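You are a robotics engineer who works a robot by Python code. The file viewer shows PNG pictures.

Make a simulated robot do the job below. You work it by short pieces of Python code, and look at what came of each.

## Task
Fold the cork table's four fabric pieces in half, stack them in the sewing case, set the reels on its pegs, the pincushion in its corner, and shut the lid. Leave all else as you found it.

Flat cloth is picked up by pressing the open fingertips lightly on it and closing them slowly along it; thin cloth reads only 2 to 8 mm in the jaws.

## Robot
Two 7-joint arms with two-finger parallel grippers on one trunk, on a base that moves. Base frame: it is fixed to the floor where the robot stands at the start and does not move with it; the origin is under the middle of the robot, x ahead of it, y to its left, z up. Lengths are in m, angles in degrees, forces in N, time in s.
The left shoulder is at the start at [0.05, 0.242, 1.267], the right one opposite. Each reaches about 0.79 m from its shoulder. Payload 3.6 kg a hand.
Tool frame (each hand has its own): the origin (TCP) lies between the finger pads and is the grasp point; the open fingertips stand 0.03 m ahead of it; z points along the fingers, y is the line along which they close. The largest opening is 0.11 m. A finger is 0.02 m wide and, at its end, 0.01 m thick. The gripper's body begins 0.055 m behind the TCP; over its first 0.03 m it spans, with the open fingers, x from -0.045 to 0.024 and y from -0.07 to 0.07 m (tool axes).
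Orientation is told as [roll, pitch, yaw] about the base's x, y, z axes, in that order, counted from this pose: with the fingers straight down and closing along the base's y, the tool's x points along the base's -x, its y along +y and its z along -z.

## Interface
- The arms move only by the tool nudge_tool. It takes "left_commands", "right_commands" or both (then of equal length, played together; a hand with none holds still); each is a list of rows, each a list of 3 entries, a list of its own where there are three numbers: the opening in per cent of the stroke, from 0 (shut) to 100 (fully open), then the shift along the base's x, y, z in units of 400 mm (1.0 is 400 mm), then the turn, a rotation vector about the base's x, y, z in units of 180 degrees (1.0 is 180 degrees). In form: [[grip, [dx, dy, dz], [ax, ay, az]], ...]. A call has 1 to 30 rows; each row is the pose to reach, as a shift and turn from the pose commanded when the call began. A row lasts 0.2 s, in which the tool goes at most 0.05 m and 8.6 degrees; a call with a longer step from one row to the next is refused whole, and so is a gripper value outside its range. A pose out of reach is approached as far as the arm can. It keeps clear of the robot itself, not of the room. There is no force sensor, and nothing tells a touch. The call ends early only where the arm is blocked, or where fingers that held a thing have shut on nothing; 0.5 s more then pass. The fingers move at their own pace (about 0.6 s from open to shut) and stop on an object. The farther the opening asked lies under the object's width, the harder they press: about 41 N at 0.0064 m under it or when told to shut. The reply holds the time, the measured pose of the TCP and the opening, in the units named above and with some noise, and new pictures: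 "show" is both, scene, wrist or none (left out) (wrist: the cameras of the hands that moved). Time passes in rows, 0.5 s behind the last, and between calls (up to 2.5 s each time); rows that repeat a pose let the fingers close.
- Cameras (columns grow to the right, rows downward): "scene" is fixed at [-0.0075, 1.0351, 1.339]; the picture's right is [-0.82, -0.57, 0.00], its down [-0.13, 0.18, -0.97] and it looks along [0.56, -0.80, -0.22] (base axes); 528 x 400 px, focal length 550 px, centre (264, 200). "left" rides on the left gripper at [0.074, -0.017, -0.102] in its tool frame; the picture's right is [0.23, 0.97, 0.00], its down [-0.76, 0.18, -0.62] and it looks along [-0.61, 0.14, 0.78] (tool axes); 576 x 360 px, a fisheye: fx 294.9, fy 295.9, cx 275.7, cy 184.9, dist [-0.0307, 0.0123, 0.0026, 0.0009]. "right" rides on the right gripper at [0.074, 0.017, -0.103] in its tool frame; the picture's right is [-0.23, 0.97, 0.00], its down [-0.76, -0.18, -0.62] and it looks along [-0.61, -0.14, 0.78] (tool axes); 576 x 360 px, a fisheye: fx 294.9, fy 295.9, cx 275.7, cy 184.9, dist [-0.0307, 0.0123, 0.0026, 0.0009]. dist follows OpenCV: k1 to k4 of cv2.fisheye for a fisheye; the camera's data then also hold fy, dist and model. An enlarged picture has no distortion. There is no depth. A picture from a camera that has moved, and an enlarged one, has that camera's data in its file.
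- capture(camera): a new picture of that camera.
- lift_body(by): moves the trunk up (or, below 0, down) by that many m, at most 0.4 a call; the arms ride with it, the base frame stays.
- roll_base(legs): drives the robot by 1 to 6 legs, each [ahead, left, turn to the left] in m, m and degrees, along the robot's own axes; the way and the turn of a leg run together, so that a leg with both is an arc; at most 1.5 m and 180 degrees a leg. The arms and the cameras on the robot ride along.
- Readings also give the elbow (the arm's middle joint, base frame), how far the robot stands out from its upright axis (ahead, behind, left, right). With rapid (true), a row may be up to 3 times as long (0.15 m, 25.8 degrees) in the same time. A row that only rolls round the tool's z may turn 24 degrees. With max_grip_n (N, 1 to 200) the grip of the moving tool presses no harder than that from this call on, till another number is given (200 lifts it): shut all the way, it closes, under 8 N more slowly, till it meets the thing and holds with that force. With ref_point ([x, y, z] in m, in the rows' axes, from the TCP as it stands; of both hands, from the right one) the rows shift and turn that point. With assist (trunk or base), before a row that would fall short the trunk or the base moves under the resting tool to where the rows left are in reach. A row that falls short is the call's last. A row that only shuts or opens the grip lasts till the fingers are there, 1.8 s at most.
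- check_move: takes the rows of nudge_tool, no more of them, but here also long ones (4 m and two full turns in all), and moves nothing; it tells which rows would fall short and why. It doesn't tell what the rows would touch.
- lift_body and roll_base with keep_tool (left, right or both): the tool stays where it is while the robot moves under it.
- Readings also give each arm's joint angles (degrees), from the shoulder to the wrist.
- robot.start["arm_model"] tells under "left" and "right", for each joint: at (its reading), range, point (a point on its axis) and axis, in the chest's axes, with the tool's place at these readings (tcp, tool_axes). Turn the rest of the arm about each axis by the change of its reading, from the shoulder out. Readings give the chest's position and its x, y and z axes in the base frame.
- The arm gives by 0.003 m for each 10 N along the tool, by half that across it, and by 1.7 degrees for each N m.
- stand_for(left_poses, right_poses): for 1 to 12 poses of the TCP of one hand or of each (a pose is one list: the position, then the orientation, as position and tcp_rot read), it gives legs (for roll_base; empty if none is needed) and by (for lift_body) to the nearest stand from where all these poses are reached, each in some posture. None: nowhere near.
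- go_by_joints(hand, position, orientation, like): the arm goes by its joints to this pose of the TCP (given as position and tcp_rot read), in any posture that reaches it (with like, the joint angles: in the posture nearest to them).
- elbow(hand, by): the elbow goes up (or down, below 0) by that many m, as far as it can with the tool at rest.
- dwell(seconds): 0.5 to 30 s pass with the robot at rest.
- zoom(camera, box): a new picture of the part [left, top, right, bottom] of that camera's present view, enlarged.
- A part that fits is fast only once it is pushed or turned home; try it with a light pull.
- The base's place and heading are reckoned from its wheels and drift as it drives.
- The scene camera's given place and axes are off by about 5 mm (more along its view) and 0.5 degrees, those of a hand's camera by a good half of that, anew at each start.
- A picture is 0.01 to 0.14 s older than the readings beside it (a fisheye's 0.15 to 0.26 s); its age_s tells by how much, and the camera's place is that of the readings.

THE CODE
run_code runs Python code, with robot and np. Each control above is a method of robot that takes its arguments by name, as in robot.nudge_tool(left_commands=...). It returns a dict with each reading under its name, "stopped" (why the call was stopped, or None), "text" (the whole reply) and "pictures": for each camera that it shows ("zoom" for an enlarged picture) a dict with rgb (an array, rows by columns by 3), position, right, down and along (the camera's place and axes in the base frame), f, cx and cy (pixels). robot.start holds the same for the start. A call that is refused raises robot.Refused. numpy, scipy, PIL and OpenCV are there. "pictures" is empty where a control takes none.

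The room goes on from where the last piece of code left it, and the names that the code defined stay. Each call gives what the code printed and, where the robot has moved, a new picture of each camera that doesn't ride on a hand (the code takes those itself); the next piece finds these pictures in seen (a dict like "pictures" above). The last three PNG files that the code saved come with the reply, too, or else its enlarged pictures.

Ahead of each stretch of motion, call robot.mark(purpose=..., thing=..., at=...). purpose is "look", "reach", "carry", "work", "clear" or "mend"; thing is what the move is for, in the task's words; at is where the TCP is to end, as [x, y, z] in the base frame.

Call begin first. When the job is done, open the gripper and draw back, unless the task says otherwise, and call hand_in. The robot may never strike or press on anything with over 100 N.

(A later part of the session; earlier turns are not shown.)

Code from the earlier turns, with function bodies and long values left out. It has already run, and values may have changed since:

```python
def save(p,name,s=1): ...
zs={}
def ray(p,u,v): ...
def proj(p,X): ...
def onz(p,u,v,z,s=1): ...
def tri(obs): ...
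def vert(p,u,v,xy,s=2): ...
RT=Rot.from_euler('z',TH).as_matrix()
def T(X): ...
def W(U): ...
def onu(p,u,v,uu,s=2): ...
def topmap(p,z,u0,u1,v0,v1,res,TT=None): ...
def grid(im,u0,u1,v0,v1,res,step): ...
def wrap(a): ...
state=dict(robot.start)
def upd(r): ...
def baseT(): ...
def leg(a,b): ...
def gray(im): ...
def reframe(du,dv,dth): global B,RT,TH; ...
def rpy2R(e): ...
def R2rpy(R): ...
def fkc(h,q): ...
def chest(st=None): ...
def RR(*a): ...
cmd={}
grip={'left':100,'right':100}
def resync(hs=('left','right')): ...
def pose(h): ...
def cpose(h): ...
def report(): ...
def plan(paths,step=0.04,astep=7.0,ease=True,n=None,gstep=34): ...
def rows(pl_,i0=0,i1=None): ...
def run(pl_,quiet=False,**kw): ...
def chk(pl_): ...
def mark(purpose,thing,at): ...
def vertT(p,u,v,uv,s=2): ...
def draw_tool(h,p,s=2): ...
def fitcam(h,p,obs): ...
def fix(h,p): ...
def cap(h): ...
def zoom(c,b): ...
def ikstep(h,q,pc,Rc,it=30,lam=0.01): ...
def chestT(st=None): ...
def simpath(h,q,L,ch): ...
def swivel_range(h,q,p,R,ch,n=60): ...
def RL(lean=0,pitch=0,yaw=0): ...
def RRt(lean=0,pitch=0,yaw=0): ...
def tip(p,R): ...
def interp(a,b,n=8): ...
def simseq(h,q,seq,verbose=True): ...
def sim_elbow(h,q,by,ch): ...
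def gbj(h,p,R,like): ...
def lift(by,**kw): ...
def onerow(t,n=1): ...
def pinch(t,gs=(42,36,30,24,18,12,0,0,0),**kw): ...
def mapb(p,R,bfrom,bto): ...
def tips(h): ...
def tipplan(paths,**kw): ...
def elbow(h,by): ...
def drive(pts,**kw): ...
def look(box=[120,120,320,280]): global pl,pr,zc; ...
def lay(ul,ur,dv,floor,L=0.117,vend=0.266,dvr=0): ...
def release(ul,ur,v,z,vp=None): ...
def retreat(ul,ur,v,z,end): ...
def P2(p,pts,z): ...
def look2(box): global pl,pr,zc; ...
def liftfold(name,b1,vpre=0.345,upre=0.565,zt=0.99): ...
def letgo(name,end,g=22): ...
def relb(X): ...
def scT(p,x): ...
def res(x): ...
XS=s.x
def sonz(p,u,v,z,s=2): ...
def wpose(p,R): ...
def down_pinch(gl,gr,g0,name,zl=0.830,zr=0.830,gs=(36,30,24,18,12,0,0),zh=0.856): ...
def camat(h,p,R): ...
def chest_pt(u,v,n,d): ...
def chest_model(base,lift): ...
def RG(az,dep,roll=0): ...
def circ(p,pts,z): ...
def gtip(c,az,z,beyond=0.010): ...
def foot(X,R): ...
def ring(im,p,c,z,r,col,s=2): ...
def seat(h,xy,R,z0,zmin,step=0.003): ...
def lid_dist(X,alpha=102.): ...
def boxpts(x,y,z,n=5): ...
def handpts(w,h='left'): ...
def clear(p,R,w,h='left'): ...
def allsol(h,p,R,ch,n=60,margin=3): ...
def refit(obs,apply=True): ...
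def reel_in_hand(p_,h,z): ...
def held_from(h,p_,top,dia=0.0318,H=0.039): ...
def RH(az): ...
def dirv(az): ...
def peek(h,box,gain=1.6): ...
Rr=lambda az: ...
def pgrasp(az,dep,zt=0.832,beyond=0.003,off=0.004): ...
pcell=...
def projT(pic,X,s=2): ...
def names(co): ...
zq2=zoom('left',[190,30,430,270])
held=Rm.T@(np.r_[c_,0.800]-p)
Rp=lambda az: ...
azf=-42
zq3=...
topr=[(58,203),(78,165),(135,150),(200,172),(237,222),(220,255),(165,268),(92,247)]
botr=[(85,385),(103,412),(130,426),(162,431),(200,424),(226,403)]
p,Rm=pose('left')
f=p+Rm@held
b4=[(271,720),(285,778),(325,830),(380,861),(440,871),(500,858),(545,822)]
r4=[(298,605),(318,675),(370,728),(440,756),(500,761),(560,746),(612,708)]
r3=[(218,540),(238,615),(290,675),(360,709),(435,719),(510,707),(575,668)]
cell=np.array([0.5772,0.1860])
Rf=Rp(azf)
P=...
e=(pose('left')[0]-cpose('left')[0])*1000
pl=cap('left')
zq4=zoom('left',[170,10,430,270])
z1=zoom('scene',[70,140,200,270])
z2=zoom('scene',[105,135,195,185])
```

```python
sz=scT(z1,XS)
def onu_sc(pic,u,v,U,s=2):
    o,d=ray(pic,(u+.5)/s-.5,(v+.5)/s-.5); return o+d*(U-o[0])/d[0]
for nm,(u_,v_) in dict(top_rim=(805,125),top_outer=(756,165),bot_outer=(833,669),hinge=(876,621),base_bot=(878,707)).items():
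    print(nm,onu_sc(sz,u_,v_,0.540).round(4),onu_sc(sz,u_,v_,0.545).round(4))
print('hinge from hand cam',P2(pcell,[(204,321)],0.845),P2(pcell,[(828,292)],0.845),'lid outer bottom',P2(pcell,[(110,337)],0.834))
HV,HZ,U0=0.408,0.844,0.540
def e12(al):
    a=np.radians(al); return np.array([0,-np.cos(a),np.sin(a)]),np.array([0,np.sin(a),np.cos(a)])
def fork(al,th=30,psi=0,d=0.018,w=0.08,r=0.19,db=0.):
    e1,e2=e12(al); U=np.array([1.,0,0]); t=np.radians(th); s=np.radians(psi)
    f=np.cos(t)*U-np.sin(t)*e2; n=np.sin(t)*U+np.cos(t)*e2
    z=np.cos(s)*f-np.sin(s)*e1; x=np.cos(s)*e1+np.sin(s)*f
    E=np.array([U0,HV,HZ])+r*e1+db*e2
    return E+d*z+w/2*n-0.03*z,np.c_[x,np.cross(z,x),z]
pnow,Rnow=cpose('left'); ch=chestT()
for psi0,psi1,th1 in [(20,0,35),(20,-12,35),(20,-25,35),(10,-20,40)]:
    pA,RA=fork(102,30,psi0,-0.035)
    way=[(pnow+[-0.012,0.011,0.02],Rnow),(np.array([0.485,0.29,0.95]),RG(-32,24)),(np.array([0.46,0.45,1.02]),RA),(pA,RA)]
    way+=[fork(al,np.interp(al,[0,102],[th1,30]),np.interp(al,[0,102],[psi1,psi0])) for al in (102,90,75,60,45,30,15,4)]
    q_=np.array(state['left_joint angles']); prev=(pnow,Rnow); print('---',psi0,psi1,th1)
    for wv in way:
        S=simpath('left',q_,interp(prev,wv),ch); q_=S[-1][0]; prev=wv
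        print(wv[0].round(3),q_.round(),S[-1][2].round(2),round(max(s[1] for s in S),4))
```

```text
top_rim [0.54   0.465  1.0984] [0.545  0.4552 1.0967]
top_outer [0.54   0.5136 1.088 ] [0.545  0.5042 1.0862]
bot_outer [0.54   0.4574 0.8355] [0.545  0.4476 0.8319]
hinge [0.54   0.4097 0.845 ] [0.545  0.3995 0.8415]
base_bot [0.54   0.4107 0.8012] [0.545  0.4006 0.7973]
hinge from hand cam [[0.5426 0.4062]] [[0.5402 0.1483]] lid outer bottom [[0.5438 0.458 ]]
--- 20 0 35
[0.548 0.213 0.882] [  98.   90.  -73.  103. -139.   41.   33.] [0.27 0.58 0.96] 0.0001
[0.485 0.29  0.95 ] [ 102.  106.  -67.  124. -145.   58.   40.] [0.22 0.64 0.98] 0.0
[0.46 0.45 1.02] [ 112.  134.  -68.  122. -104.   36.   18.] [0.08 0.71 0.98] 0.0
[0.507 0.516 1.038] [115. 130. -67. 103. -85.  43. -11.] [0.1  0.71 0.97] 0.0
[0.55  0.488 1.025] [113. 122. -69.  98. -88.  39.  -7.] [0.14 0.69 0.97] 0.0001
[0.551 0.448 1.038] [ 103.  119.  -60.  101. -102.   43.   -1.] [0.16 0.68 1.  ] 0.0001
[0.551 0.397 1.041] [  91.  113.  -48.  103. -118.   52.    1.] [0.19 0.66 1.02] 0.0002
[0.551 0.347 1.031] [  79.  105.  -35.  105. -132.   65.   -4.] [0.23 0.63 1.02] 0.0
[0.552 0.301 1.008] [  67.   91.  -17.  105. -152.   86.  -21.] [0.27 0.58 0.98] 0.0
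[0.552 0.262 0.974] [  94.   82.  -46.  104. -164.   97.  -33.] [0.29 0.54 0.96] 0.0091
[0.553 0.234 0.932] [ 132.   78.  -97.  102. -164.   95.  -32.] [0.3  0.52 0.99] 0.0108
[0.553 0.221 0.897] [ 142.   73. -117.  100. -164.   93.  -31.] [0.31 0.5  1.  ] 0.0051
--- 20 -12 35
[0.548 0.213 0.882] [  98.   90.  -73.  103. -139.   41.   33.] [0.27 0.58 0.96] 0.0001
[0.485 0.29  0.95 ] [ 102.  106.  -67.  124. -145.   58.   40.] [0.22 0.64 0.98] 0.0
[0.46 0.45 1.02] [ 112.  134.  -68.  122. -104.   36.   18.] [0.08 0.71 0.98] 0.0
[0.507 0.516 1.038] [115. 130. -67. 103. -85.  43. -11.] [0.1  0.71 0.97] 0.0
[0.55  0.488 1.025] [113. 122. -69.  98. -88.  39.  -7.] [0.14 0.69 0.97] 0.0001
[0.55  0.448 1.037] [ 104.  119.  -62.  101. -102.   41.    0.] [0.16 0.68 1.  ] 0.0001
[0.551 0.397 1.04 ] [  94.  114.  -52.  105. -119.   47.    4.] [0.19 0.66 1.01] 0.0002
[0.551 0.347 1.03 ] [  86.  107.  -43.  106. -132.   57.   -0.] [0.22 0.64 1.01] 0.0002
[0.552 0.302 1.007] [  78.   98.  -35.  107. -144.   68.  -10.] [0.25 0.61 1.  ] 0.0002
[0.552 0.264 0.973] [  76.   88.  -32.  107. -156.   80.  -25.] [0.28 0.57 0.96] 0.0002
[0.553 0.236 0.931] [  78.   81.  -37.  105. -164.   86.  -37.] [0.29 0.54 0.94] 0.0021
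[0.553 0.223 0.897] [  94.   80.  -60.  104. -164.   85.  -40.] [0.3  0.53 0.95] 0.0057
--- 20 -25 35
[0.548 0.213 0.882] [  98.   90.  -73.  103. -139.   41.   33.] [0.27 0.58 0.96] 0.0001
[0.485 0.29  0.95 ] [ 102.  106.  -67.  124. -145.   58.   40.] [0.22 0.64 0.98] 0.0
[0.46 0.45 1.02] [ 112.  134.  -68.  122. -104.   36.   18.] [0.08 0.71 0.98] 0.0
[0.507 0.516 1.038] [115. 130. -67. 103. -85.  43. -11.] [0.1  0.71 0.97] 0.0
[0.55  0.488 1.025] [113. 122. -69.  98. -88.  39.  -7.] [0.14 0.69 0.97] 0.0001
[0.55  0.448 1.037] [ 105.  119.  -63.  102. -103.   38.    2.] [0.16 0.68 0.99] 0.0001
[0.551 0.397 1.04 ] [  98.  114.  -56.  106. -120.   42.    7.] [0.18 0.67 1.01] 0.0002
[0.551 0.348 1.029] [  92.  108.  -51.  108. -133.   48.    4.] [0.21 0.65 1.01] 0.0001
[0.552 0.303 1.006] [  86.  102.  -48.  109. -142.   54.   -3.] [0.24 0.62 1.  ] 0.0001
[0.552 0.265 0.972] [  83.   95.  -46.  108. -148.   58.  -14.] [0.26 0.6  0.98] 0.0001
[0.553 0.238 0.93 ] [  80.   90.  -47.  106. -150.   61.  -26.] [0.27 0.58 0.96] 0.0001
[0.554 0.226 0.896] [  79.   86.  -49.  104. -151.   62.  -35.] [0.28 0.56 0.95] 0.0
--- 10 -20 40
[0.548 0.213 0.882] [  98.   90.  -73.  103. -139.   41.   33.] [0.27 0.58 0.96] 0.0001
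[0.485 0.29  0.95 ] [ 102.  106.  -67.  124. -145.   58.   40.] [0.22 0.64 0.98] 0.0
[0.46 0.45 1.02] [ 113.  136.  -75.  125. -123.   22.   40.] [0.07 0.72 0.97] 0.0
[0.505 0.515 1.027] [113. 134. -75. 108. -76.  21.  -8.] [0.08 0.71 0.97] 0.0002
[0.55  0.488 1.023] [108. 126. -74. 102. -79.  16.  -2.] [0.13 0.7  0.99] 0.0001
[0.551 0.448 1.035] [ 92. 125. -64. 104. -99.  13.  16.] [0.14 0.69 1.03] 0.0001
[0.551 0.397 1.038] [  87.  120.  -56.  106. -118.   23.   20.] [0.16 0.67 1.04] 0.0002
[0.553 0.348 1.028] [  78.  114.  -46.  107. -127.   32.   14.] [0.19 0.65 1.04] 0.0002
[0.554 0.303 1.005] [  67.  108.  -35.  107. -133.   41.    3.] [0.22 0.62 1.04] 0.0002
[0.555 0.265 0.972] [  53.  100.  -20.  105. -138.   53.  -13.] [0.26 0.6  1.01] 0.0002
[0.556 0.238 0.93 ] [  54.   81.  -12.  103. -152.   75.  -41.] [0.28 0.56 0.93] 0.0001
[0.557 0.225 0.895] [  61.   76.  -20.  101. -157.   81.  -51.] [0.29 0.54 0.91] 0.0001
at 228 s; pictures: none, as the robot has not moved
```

```python
def fork(al,th=30,psi=0,de=0.02,w=0.0845,r=0.19,db=0.):
    "de: depth of the deepest fingertip corner past the lid's rim edge"
    e1,e2=e12(al); U=np.array([1.,0,0]); t=np.radians(th); s=np.radians(psi)
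    f=np.cos(t)*U-np.sin(t)*e2; n=np.sin(t)*U+np.cos(t)*e2
    z=np.cos(s)*f-np.sin(s)*e1; x=np.cos(s)*e1+np.sin(s)*f
    E=np.array([U0,HV,HZ])+r*e1+db*e2
    tipc=E+(de-0.01*abs(np.sin(s)))*f+w/2*n
    return tipc-0.03*z,np.c_[x,np.cross(z,x),z]
U0=0.542
pA,RA=fork(102,30,15,-0.03,db=-0.006)
pnow,Rnow=cpose('left'); pup=pnow+[0,0,0.003]
wp=[(pup+[-0.012,0.011,0.018],Rnow,56),(np.array([0.50,0.27,0.945]),RG(-33,24),68),(np.array([0.465,0.43,1.005]),RG(-27,12),78),(pA+[-0.022,0.002,0.002],RA,78),(pA,RA,78)]
keep=dict(cmd); gk=dict(grip); cmd['left']=(W(pup),cmd['left'][1]); grip['left']=52
P=plan({'left':wp},step=0.04); cmd.update(keep); grip.update(gk)
S=simpath('left',state['left_joint angles'],P['left'],chestT())
for i,((p_,R_,g),(qq,e,el)) in enumerate(zip(P['left'],S)):
    cl=clear(p_,R_,g*0.0011); print(i,(p_+0.03*R_[:,2]).round(3),round(g),{k:v[0] for k,v in cl.items()},qq.round(),round(e,4))
if chk(P):
    k=3
    mark('clear','pincushion',P['left'][k][0])
    run({'left':[(pnow+[0,0,0.0025],Rnow,52),(pup,Rnow,52)]},max_grip_n=200,quiet=True)
    run({'left':P['left'][:k+1]})
    Prest={'left':P['left'][k+1:]}
    pl=cap('left'); save(pl,'a.png',2)
    zq5=zoom('left',[60,0,400,240]); save(zq5,'b.png',2)
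```

```text
0 [0.571 0.192 0.866] 55 {'fing': 0.1344, 'rail': 0.0992, 'block': 0.1238, 'cam': 0.1454, 'wrist': 0.1101} [  98.   89.  -73.  102. -139.   40.   33.] 0.0
1 [0.554 0.21  0.89 ] 59 {'fing': 0.1231, 'rail': 0.101, 'block': 0.1282, 'cam': 0.1427, 'wrist': 0.1244} [  99.   93.  -71.  108. -142.   46.   36.] 0.0
2 [0.535 0.234 0.916] 64 {'fing': 0.1127, 'rail': 0.103, 'block': 0.131, 'cam': 0.1431, 'wrist': 0.1328} [ 101.   98.  -69.  115. -145.   53.   38.] 0.0001
3 [0.521 0.261 0.937] 68 {'fing': 0.1006, 'rail': 0.0969, 'block': 0.1297, 'cam': 0.1355, 'wrist': 0.1385} [ 102.  102.  -68.  120. -146.   57.   39.] 0.0
4 [0.51  0.293 0.954] 71 {'fing': 0.0803, 'rail': 0.0886, 'block': 0.1228, 'cam': 0.1245, 'wrist': 0.1397} [ 104.  109.  -68.  124. -145.   55.   41.] 0.0
5 [0.501 0.329 0.969] 73 {'fing': 0.0566, 'rail': 0.082, 'block': 0.1192, 'cam': 0.1162, 'wrist': 0.1455} [ 106.  116.  -69.  127. -143.   50.   41.] 0.0
6 [0.494 0.367 0.982] 75 {'fing': 0.0335, 'rail': 0.0874, 'block': 0.1224, 'cam': 0.1161, 'wrist': 0.1558} [ 108.  124.  -70.  128. -139.   45.   39.] 0.0
7 [0.491 0.405 0.995] 77 {'fing': 0.0256, 'rail': 0.0944, 'block': 0.1273, 'cam': 0.1265, 'wrist': 0.1632} [ 109.  130.  -71.  128. -134.   39.   37.] 0.0
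8 [0.493 0.445 1.008] 78 {'fing': 0.023, 'rail': 0.0973, 'block': 0.1263, 'cam': 0.1282, 'wrist': 0.1648} [ 108.  136.  -70.  123. -116.   29.   27.] 0.0
9 [0.504 0.487 1.019] 78 {'fing': 0.0314, 'rail': 0.1054, 'block': 0.1279, 'cam': 0.1341, 'wrist': 0.166} [108. 138. -71. 115. -86.  25.   1.] 0.0
10 [0.518 0.495 1.022] 78 {'fing': 0.0351, 'rail': 0.0983, 'block': 0.1194, 'cam': 0.1276, 'wrist': 0.1576} [112. 135. -72. 110. -80.  28.  -7.] 0.0
11 [0.535 0.493 1.02 ] 78 {'fing': 0.0273, 'rail': 0.082, 'block': 0.1039, 'cam': 0.1119, 'wrist': 0.1414} [112. 132. -72. 106. -80.  28.  -8.] 0.0
12 rows: every row is in reach
left p [0.4969 0.2752 0.9472] rpy [ -0.7  66.3 146.5] err [-0.8 -0.4 -1.3] w 0.075 elbow [0.232 0.63  0.974] q [106.3, 102.2, -70.9, 120.7, -146.6, 58.6, 37.6]
right p [-0.0359 -0.2597  0.892 ] rpy [  0.3  42.  129.6] err [ 1.1  0.1 -1.4] w 0.0462 elbow [-0.375 -0.197  0.907] q [97.5, 42.3, -55.1, 113.0, 88.8, -115.9, -87.1]
at 231 s; pictures: scene, a.png, b.png
```

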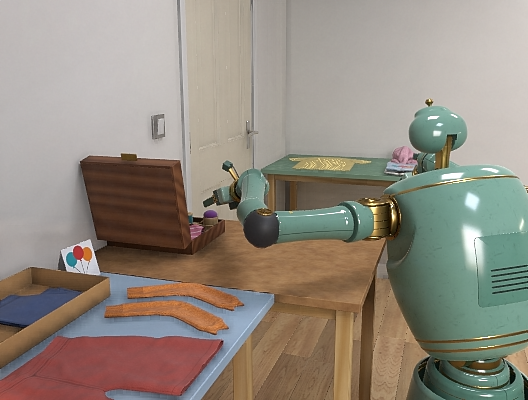

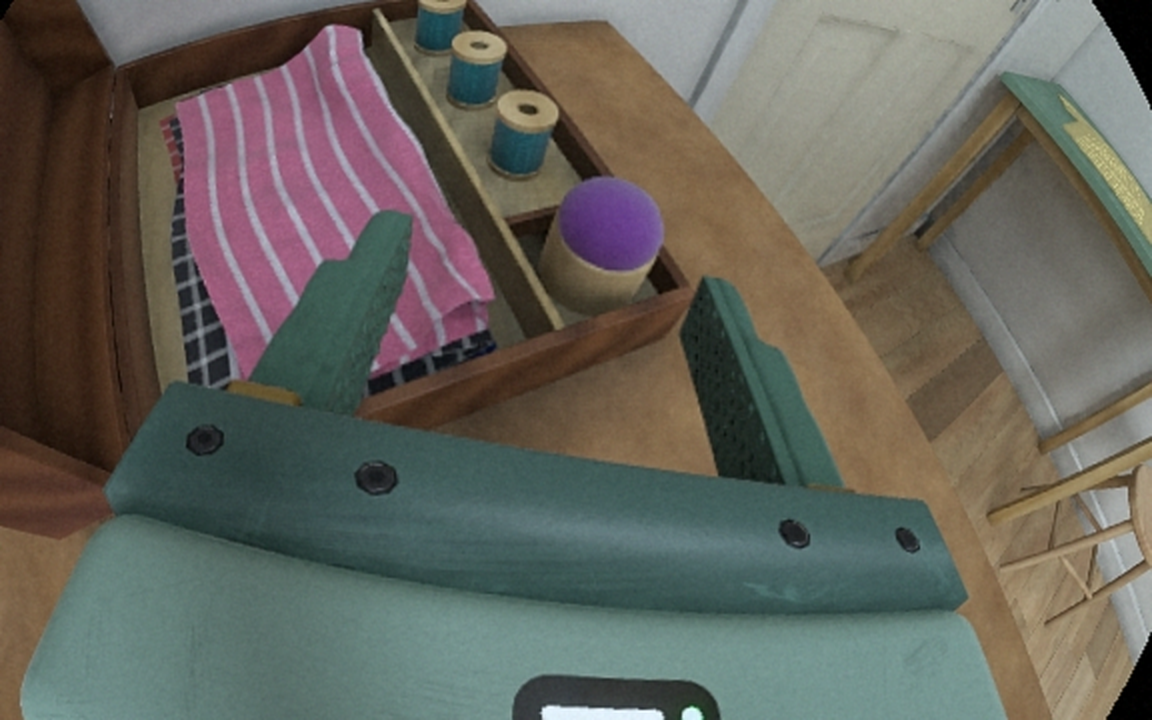

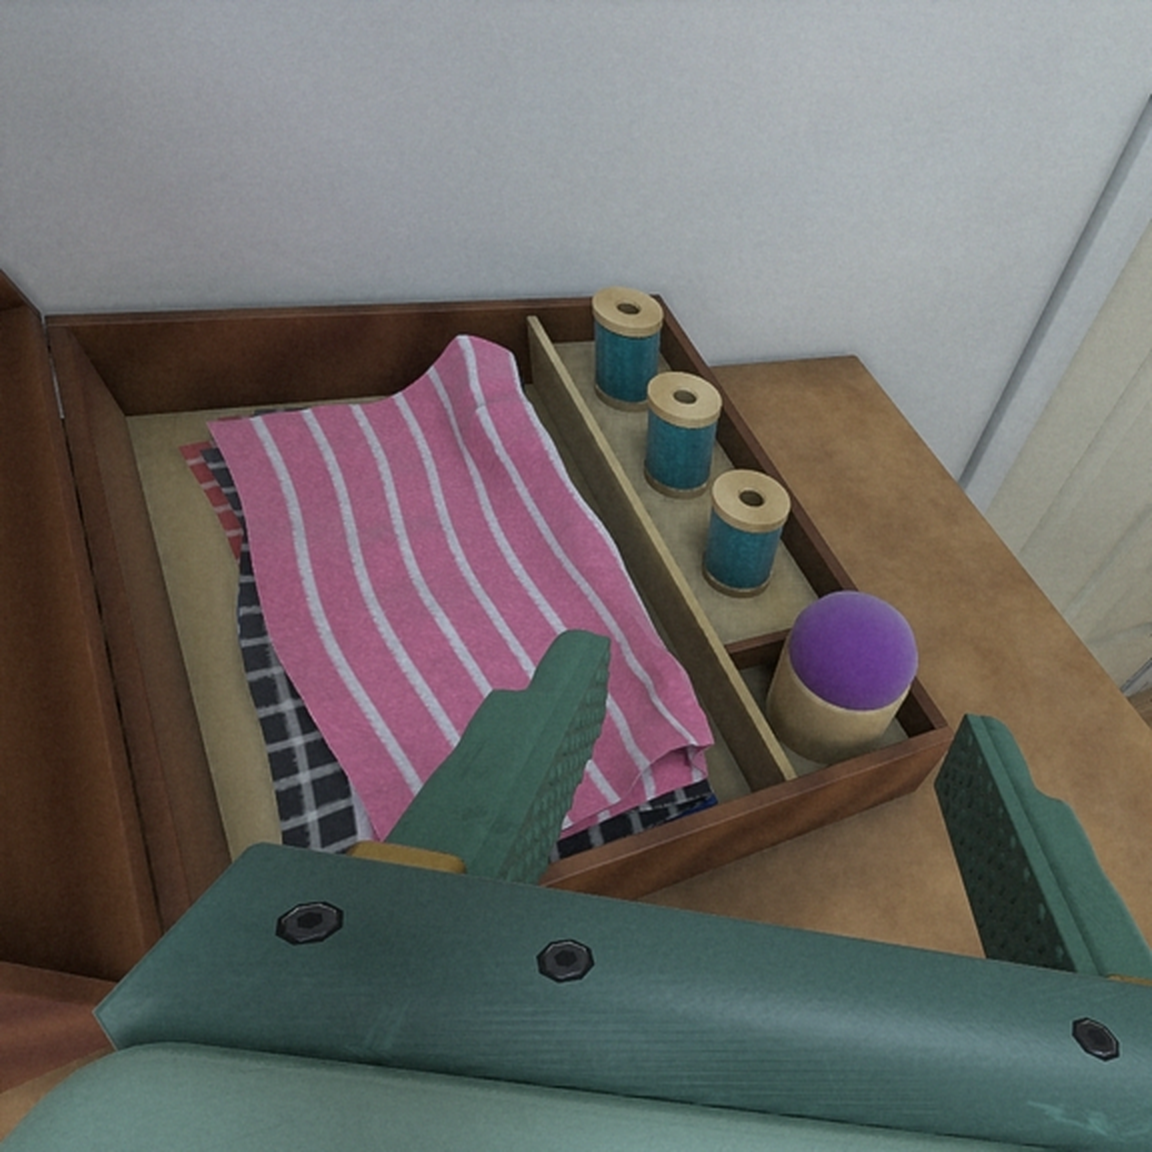

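```python
print('case corner, hinge in this posture',P2(zq5,[(949,728)],0.845),P2(zq5,[(553,880)],0.845))
mark('reach','lid',fork(102,30,15,0.02,db=-0.006)[0])
Prest['left'].append(Prest['left'][-1])
run(Prest)
pl=cap('left'); save(pl,'a.png',2)
zl=zoom('left',[150,20,450,300]); save(zl,'b.png',2)
```

```text
case corner, hinge in this posture [[0.5431 0.1508]] [[0.539  0.3118]]
left p [0.5099 0.5094 1.0236] rpy [  48.8   76.3 -162.7] err [ 0.1  0.3 -1.1] w 0.0859 elbow [0.097 0.71  0.956] q [117.6, 131.1, -73.4, 106.5, -85.9, 33.2, -7.1]
right p [-0.036  -0.2595  0.8923] rpy [  0.3  42.  129.6] err [ 0.9  0.2 -1.1] w 0.0462 elbow [-0.375 -0.197  0.907] q [97.4, 42.3, -55.1, 113.0, 88.7, -115.8, -87.1]
at 233 s; pictures: scene, a.png, b.png
```

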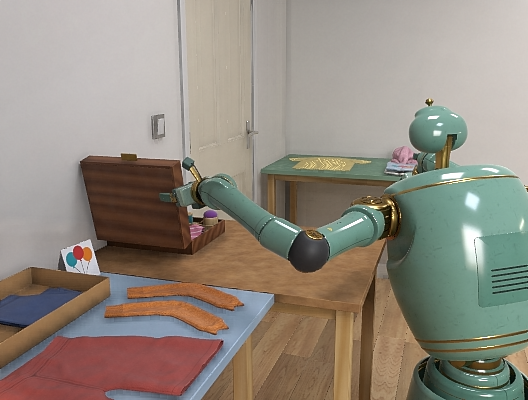

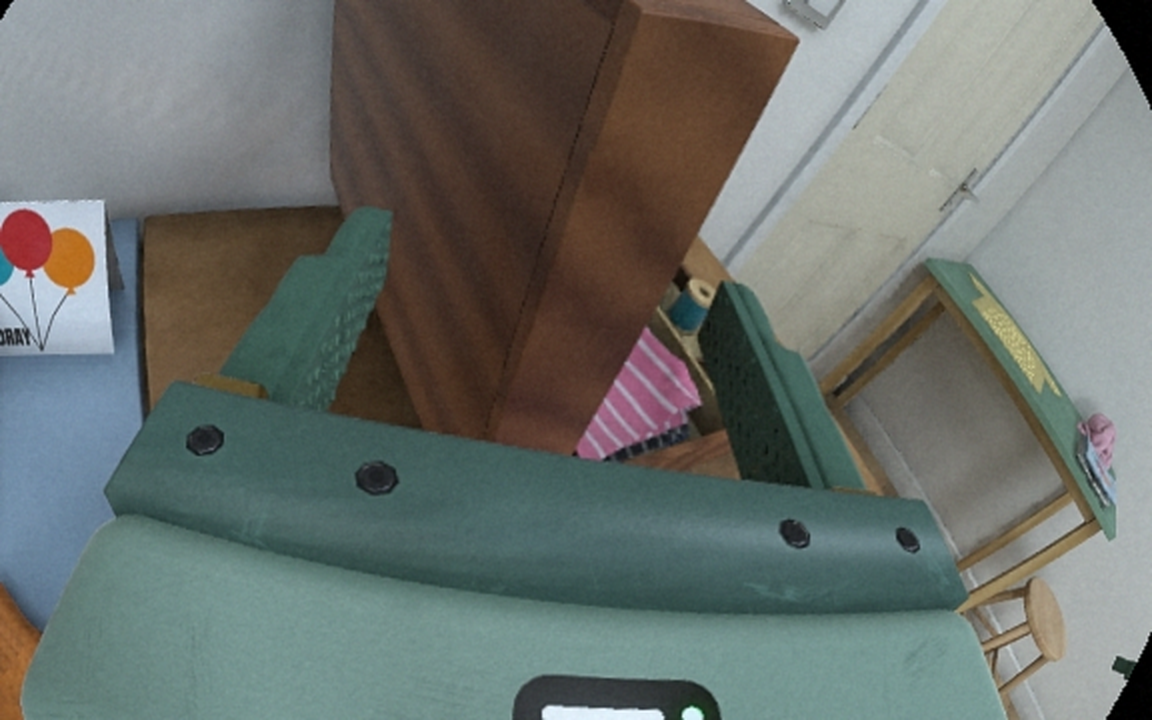

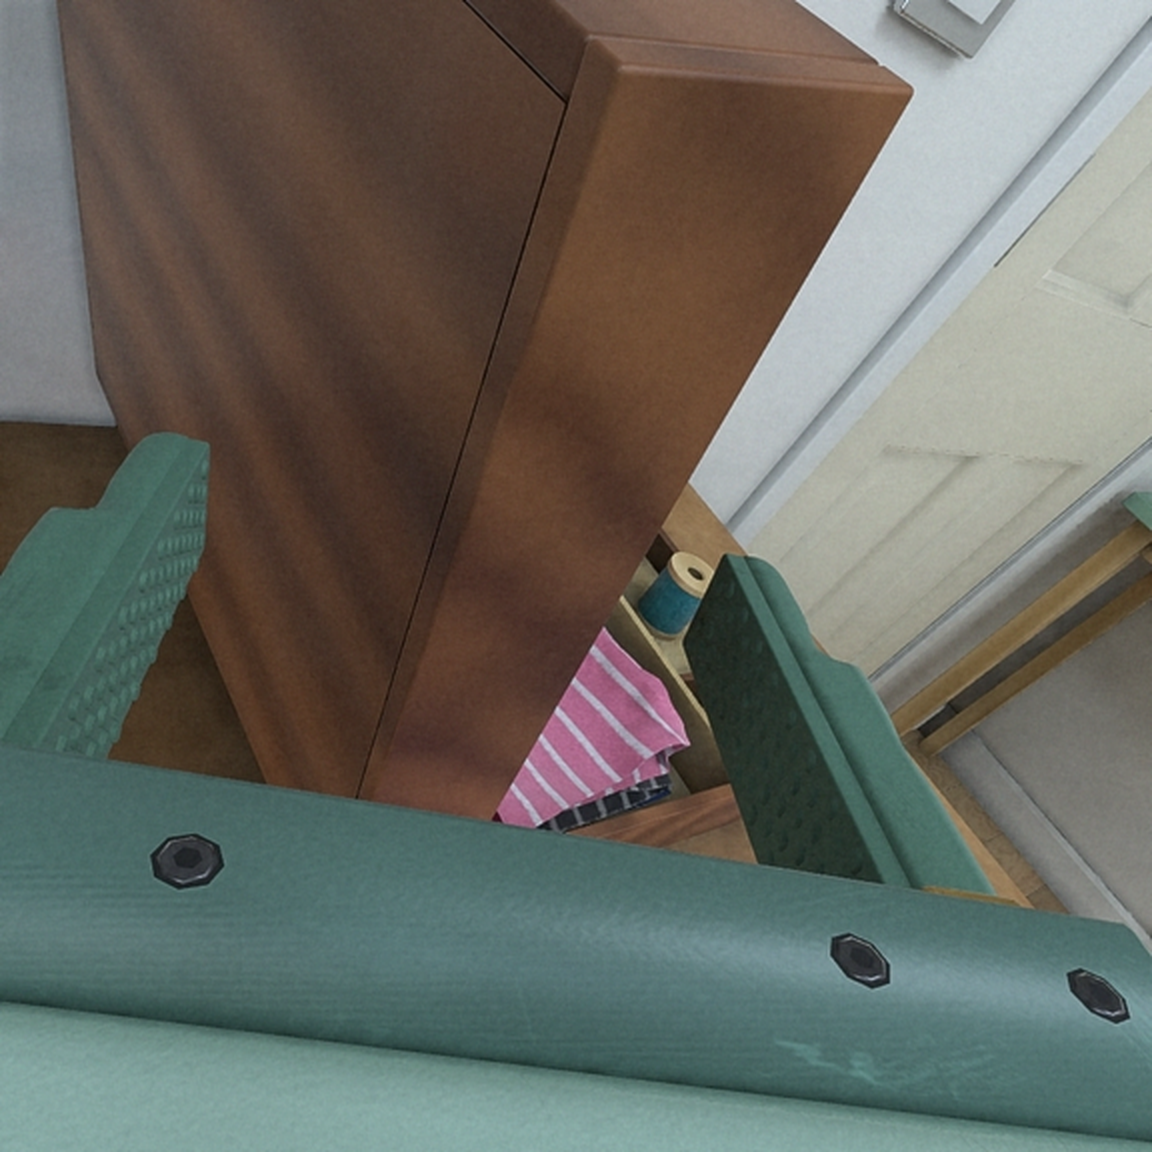

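```python
def onU(pic,u,v,U,s=2):
    o,d=ray(pic,(u+.5)/s-.5,(v+.5)/s-.5); o2=T(o); d2=RT.T@d; return o2+d2*(U-o2[0])/d2[0]
e1,e2=e12(102)
for U in (0.539,0.542,0.545):
    pts=[onU(zl,u_,v_,U) for u_,v_ in [(914,90),(619,68),(690,482),(495,818),(520,350),(372,795)]]
    print(U,[(round((X-[U,HV,HZ])@e1,4),round((X-[U,HV,HZ])@e2,4)) for X in pts])
```

```text
0.539 [(np.float64(0.2591), np.float64(-0.0074)), (np.float64(0.2596), np.float64(0.0433)), (np.float64(0.1892), np.float64(-0.0062)), (np.float64(0.0467), np.float64(-0.0024)), (np.float64(0.2239), np.float64(0.0449)), (np.float64(0.0937), np.float64(0.0484))]
0.542 [(np.float64(0.258), np.float64(-0.0115)), (np.float64(0.2584), np.float64(0.0408)), (np.float64(0.1857), np.float64(-0.0103)), (np.float64(0.0385), np.float64(-0.0064)), (np.float64(0.2216), np.float64(0.0425)), (np.float64(0.0871), np.float64(0.0461))]
0.545 [(np.float64(0.2568), np.float64(-0.0156)), (np.float64(0.2573), np.float64(0.0384)), (np.float64(0.1822), np.float64(-0.0144)), (np.float64(0.0303), np.float64(-0.0103)), (np.float64(0.2193), np.float64(0.0401)), (np.float64(0.0804), np.float64(0.0438))]
at 233 s; pictures: none, as the robot has not moved
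```

```python
U0=0.5395
thf=lambda al:np.interp(al,[0,102],[35,30]); psf=lambda al:np.interp(al,[0,102],[-22,15])
def frow(al,de=0.021,db=0.): 
    p_,R_=fork(al,thf(al),psf(al),de,w=0.0859,db=db); return (p_,R_,78)
Pin={'left':[frow(102,de,-0.011) for de in (-0.018,0.002,0.015,0.021)]}
als=[100.5,98,95,91,86,81,76,71,67,64,62]
Psw={'left':[frow(al,0.021,np.interp(al,[60,102],[-0.004,-0.011])) for al in als]}
rest=[frow(al) for al in (55,45,35,25,15,6)]
S=simpath('left',state['left_joint angles'],Pin['left']+Psw['left']+rest,chestT())
print([(s[0].round().tolist(),round(s[1],4)) for s in S[::2]])
if chk({'left':Pin['left']+Psw['left']+rest}):
    mark('reach','lid',Pin['left'][-1][0]); run(Pin,quiet=True)
    e=(pose('left')[0]-cpose('left')[0])*1000; print('err',e)
    if np.abs(e).max()<2.5:
        mark('work','lid',frow(0)[0]); run(Psw)
    pl=cap('left'); save(pl,'a.png',2)
    z1=zoom('scene',[70,130,250,270]); save(z1,'b.png',2)
```

```text
[([116.0, 129.0, -73.0, 106.0, -88.0, 32.0, -3.0], np.float64(0.0)), ([114.0, 123.0, -72.0, 101.0, -90.0, 31.0, -1.0], np.float64(0.0)), ([112.0, 122.0, -71.0, 100.0, -92.0, 31.0, 0.0], np.float64(0.0001)), ([108.0, 121.0, -68.0, 102.0, -100.0, 31.0, 5.0], np.float64(0.0)), ([103.0, 118.0, -63.0, 104.0, -111.0, 33.0, 10.0], np.float64(0.0)), ([99.0, 115.0, -59.0, 106.0, -122.0, 38.0, 11.0], np.float64(0.0)), ([95.0, 111.0, -55.0, 107.0, -129.0, 42.0, 9.0], np.float64(0.0)), ([93.0, 109.0, -54.0, 108.0, -133.0, 44.0, 7.0], np.float64(0.0001)), ([86.0, 102.0, -48.0, 108.0, -141.0, 52.0, -3.0], np.float64(0.0)), ([81.0, 93.0, -45.0, 107.0, -149.0, 60.0, -19.0], np.float64(0.0)), ([79.0, 86.0, -46.0, 105.0, -153.0, 66.0, -35.0], np.float64(0.0))]
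21 rows: every row is in reach
err [ 0.0556 -0.2581 -1.1981]
left p [0.554  0.3511 1.028 ] rpy [-57.2  61.7  90.9] err [-0.6 -0.2 -1.3] w 0.086 elbow [0.207 0.649 1.004] q [93.2, 109.1, -53.9, 107.9, -132.7, 44.4, 7.3]
right p [-0.0359 -0.2597  0.8921] rpy [  0.3  42.  129.6] err [ 1.1  0.1 -1.3] w 0.0462 elbow [-0.375 -0.197  0.907] q [97.6, 42.3, -55.1, 113.0, 88.8, -115.9, -87.1]
at 237 s; pictures: scene, a.png, b.png
```

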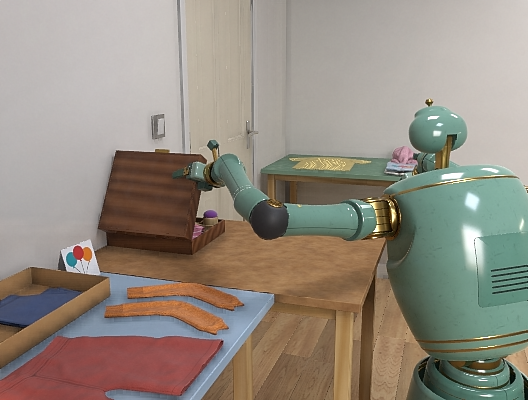

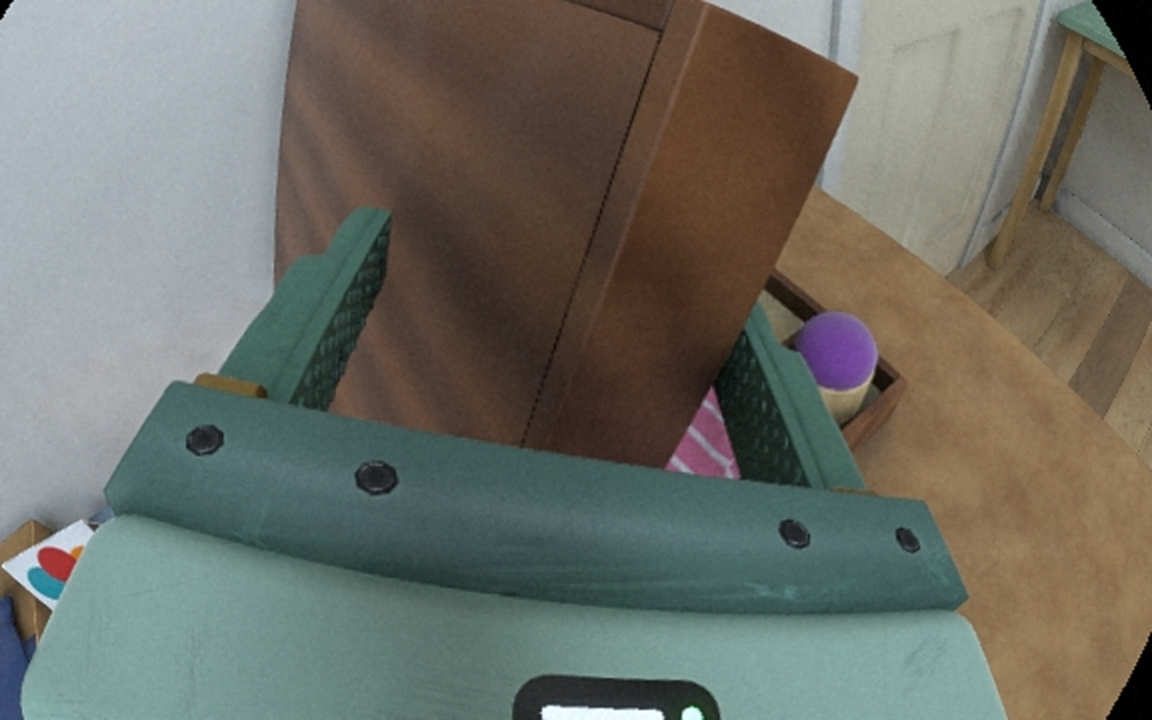

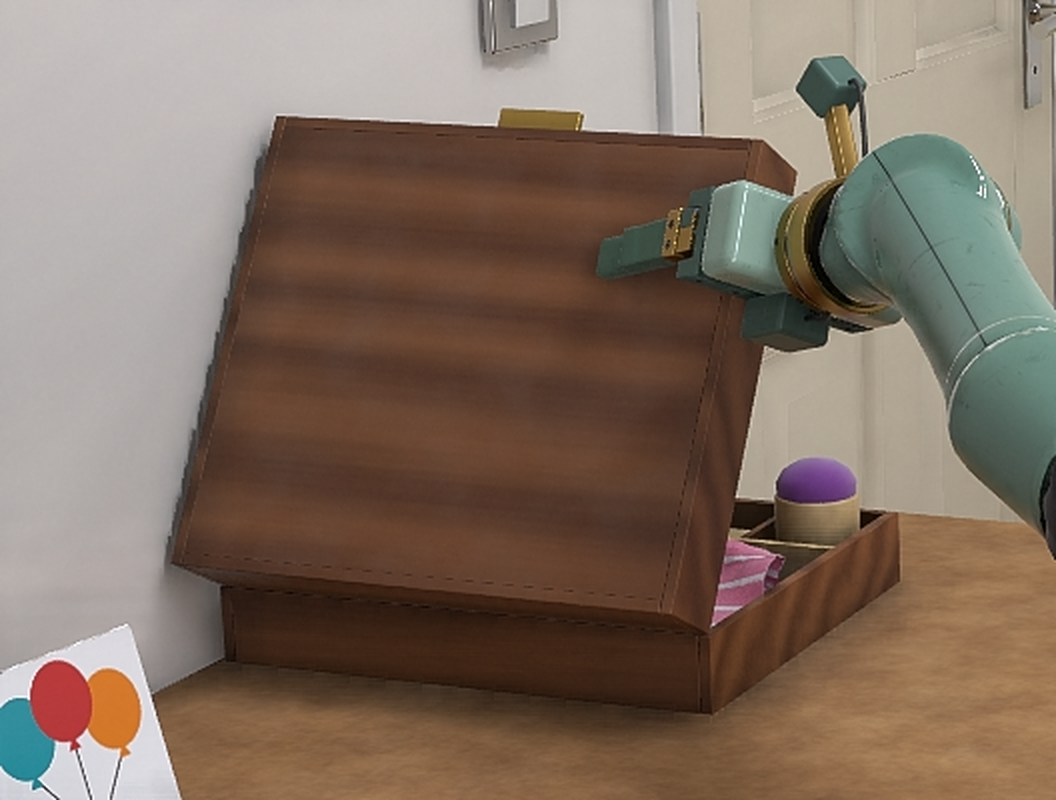

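```python
sz=scT(z1,XS); print('base corner',onu_sc(sz,712,714,0.540).round(4),'(was 0.54 0.4107 0.8012)')
e1,e2=e12(62)
for U in (0.537,0.540,0.543):
    pts=[onU(pl,u_,v_,U) for u_,v_ in [(858,78),(706,5),(760,295),(668,466)]]
    print(U,[(round(float((X-[U,HV,HZ])@e1),4),round(float((X-[U,HV,HZ])@e2),4)) for X in pts])
p,Rm=pose('left'); w=state['left_width']
for nm,y in (('lower',w/2),('upper',-w/2)):
    X=p+Rm@np.array([0,y,0.03]); print(nm,round(X[0],4),round((X-[0,HV,HZ])@e1,4),round((X-[0,HV,HZ])@e2,4))
```

```text
base corner [0.54   0.4085 0.8003] (was 0.54 0.4107 0.8012)
0.537 [(0.2619, -0.0074), (0.2637, 0.0413), (0.2076, -0.0055), (0.1498, -0.0033)]
0.54 [(0.2618, -0.0129), (0.2637, 0.0382), (0.2049, -0.0109), (0.1443, -0.0086)]
0.543 [(0.2618, -0.0184), (0.2638, 0.0351), (0.2022, -0.0163), (0.1388, -0.0139)]
lower 0.5566 0.1889 -0.0162
upper 0.6022 0.1889 0.0567
at 237 s; pictures: none, as the robot has not moved
```

```python
als=[59.5,55,49.5,44,38.5,33,27.5,22,17,13.5,11.5,10.5,10.5]
Psw={'left':[frow(al,np.interp(al,[10,40],[0.019,0.021]),np.interp(al,[30,62],[0,-0.004])) for al in als]}
if chk(Psw):
    mark('work','lid',frow(0)[0]); run(Psw)
    pl=cap('left'); save(pl,'a.png',2)
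    zl=zoom('left',[270,60,470,260]); save(zl,'b.png',2)
    z1=zoom('scene',[90,170,250,270]); save(z1,'c.png',2)
```

```text
13 rows: every row is in reach
left p [0.5534 0.2377 0.9173] rpy [-59.8  20.1  74.1] err [-0.1 -0.4 -1.4] w 0.0862 elbow [0.278 0.572 0.959] q [79.3, 88.3, -45.8, 106.2, -152.1, 65.4, -31.1]
right p [-0.0358 -0.2598  0.892 ] rpy [  0.3  42.  129.6] err [ 1.1 -0.1 -1.4] w 0.0462 elbow [-0.375 -0.197  0.907] q [97.6, 42.3, -55.1, 113.0, 88.8, -115.9, -87.1]
at 240 s; pictures: scene, a.png, b.png, c.png
```

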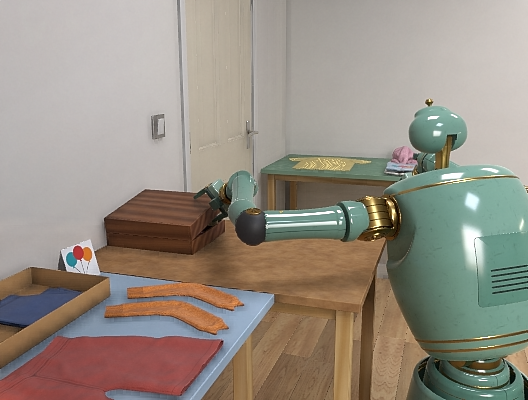

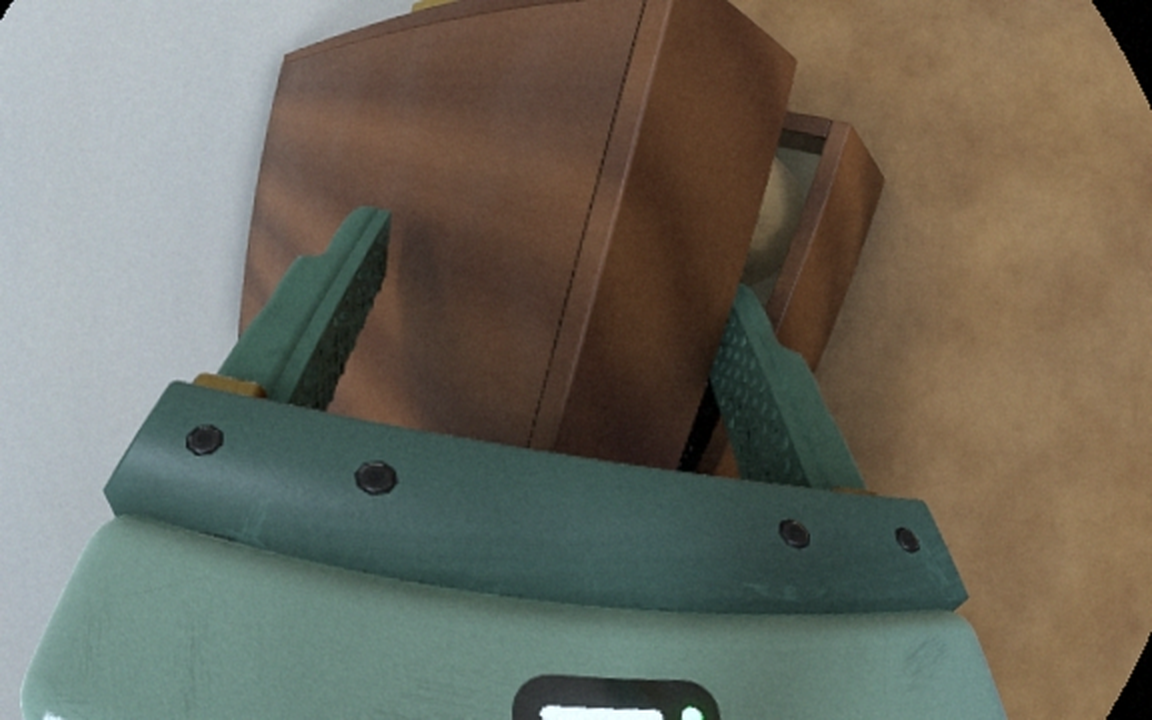

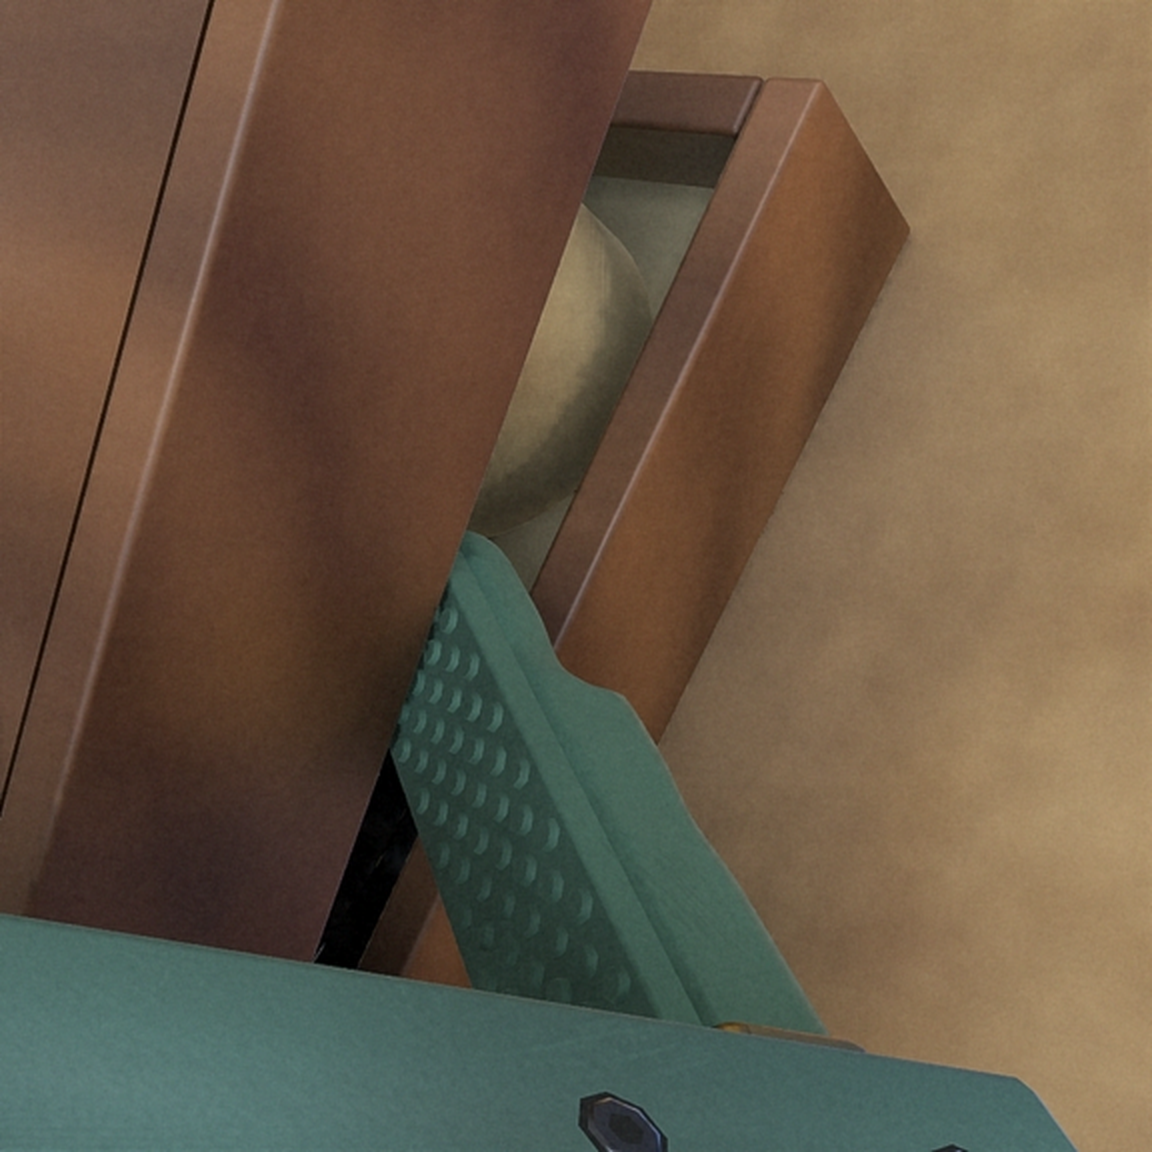

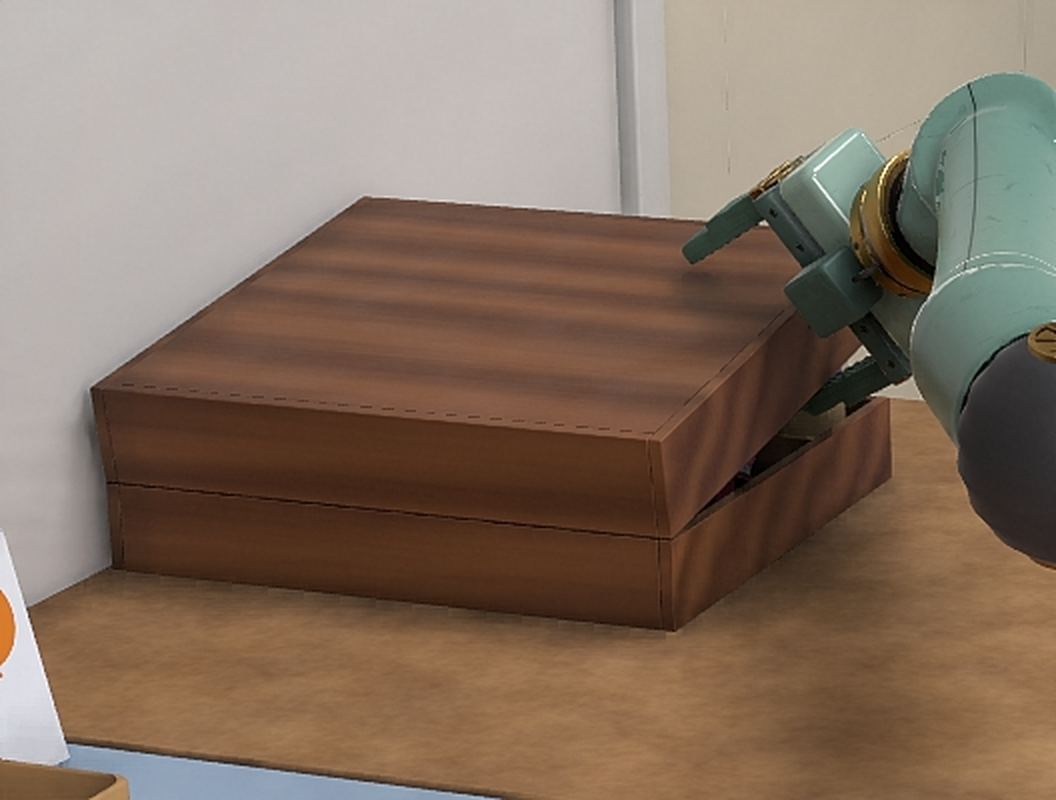

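```python
for U in (0.538,0.540,0.542,0.544,0.546):
    a_=onU(zl,822,80,U); b_=onU(zl,910,231,U); c_=onU(zl,556,648,U); d_=onU(zl,660,742,U); l1=onU(zl,395,745,U); l2=onU(zl,455,570,U); l3=onU(zl,650,5,U); l4=onU(zl,120,585,U)
    print(U,'top',a_[1:].round(4),'bot',b_[1:].round(4),'h',round(a_[2]-b_[2],4),'rim',c_[1:].round(4),'lid edge',l1[1:].round(4),l2[1:].round(4),l3[1:].round(4),'lid top',l4[1:].round(4))
p,Rm=pose('left'); w=state['left_width']
for x in(-.01,.01):
    for y in (w/2,w/2+0.01,-w/2): print(x,round(y,3),(p+Rm@np.array([x,y,0.029])).round(4))
    print('step',(p+Rm@np.array([x,w/2+0.015,0.006])).round(4))
# where the lid edge crosses the pad plane
nrm=Rm[:,1]; P0=p+nrm*w/2
for uv in [(395,745),(455,570)]:
    o,d=ray(zl,(uv[0]+.5)/2-.5,(uv[1]+.5)/2-.5); o=T(o); d=RT.T@d; X=o+d*((P0-o)@nrm)/(d@nrm); print('on pad',X.round(4),(Rm.T@(X-p)).round(4))
```

```text
0.538 top [0.151  0.8504] bot [0.1521 0.8091] h 0.0414 rim [0.2185 0.8503] lid edge [0.2343 0.8754] [0.2145 0.8789] [0.1611 0.888 ] lid top [0.2257 0.9259]
0.54 top [0.1493 0.8463] bot [0.1504 0.8038] h 0.0425 rim [0.2186 0.8462] lid edge [0.2348 0.872 ] [0.2144 0.8755] [0.1596 0.8849] lid top [0.2259 0.9238]
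0.542 top [0.1475 0.8422] bot [0.1487 0.7986] h 0.0436 rim [0.2186 0.842 ] lid edge [0.2353 0.8685] [0.2144 0.8721] [0.1581 0.8817] lid top [0.2262 0.9217]
0.544 top [0.1458 0.838 ] bot [0.1469 0.7933] h 0.0447 rim [0.2187 0.8379] lid edge [0.2358 0.865 ] [0.2143 0.8688] [0.1566 0.8786] lid top [0.2264 0.9196]
0.546 top [0.144  0.8339] bot [0.1452 0.7881] h 0.0458 rim [0.2187 0.8337] lid edge [0.2362 0.8616] [0.2143 0.8654] [0.1552 0.8755] lid top [0.2267 0.9174]
-0.01 0.043 [0.5543 0.2287 0.8652]
-0.01 0.053 [0.5487 0.2272 0.8571]
-0.01 -0.043 [0.603  0.2414 0.9351]
step [0.5278 0.2357 0.8639]
0.01 0.043 [0.5492 0.2106 0.8721]
0.01 0.053 [0.5435 0.2091 0.8639]
0.01 -0.043 [0.5979 0.2234 0.942 ]
step [0.5227 0.2177 0.8707]
on pad [0.5379 0.2343 0.8756] [-0.0073  0.0431  0.009 ]
on pad [0.5378 0.2145 0.8793] [0.0119 0.0431 0.0151]
at 240 s; pictures: none, as the robot has not moved
```

```python
pl0,Rl=cpose('left')
steps=[(-0.002,-0.003),(-0.005,-0.0065),(-0.009,-0.0092),(-0.0108,-0.0118),(-0.0125,-0.0142),(-0.0143,-0.0165),(-0.0165,-0.018),(-0.021,-0.019)]
P={'left':[(pl0+[du,0,dz],Rl,78) for du,dz in steps]}
mark('work','lid',P['left'][-1][0]); run(P)
pl=cap('left'); save(pl,'a.png',2)
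zl=zoom('left',[270,20,470,220]); save(zl,'b.png',2)
z1=zoom('scene',[90,170,250,270]); save(z1,'c.png',2)
```

```text
left p [0.5327 0.2383 0.8998] rpy [-59.9  20.2  74. ] err [0.3 0.1 0.1] w 0.0859 elbow [0.272 0.582 0.966] q [76.6, 91.1, -47.7, 111.7, -155.7, 64.3, -23.4]
right p [-0.0359 -0.2595  0.8922] rpy [  0.3  42.  129.6] err [ 1.   0.2 -1.2] w 0.0462 elbow [-0.375 -0.197  0.907] q [97.6, 42.3, -55.1, 113.0, 88.8, -116.0, -87.1]
at 242 s; pictures: scene, a.png, b.png, c.png
```

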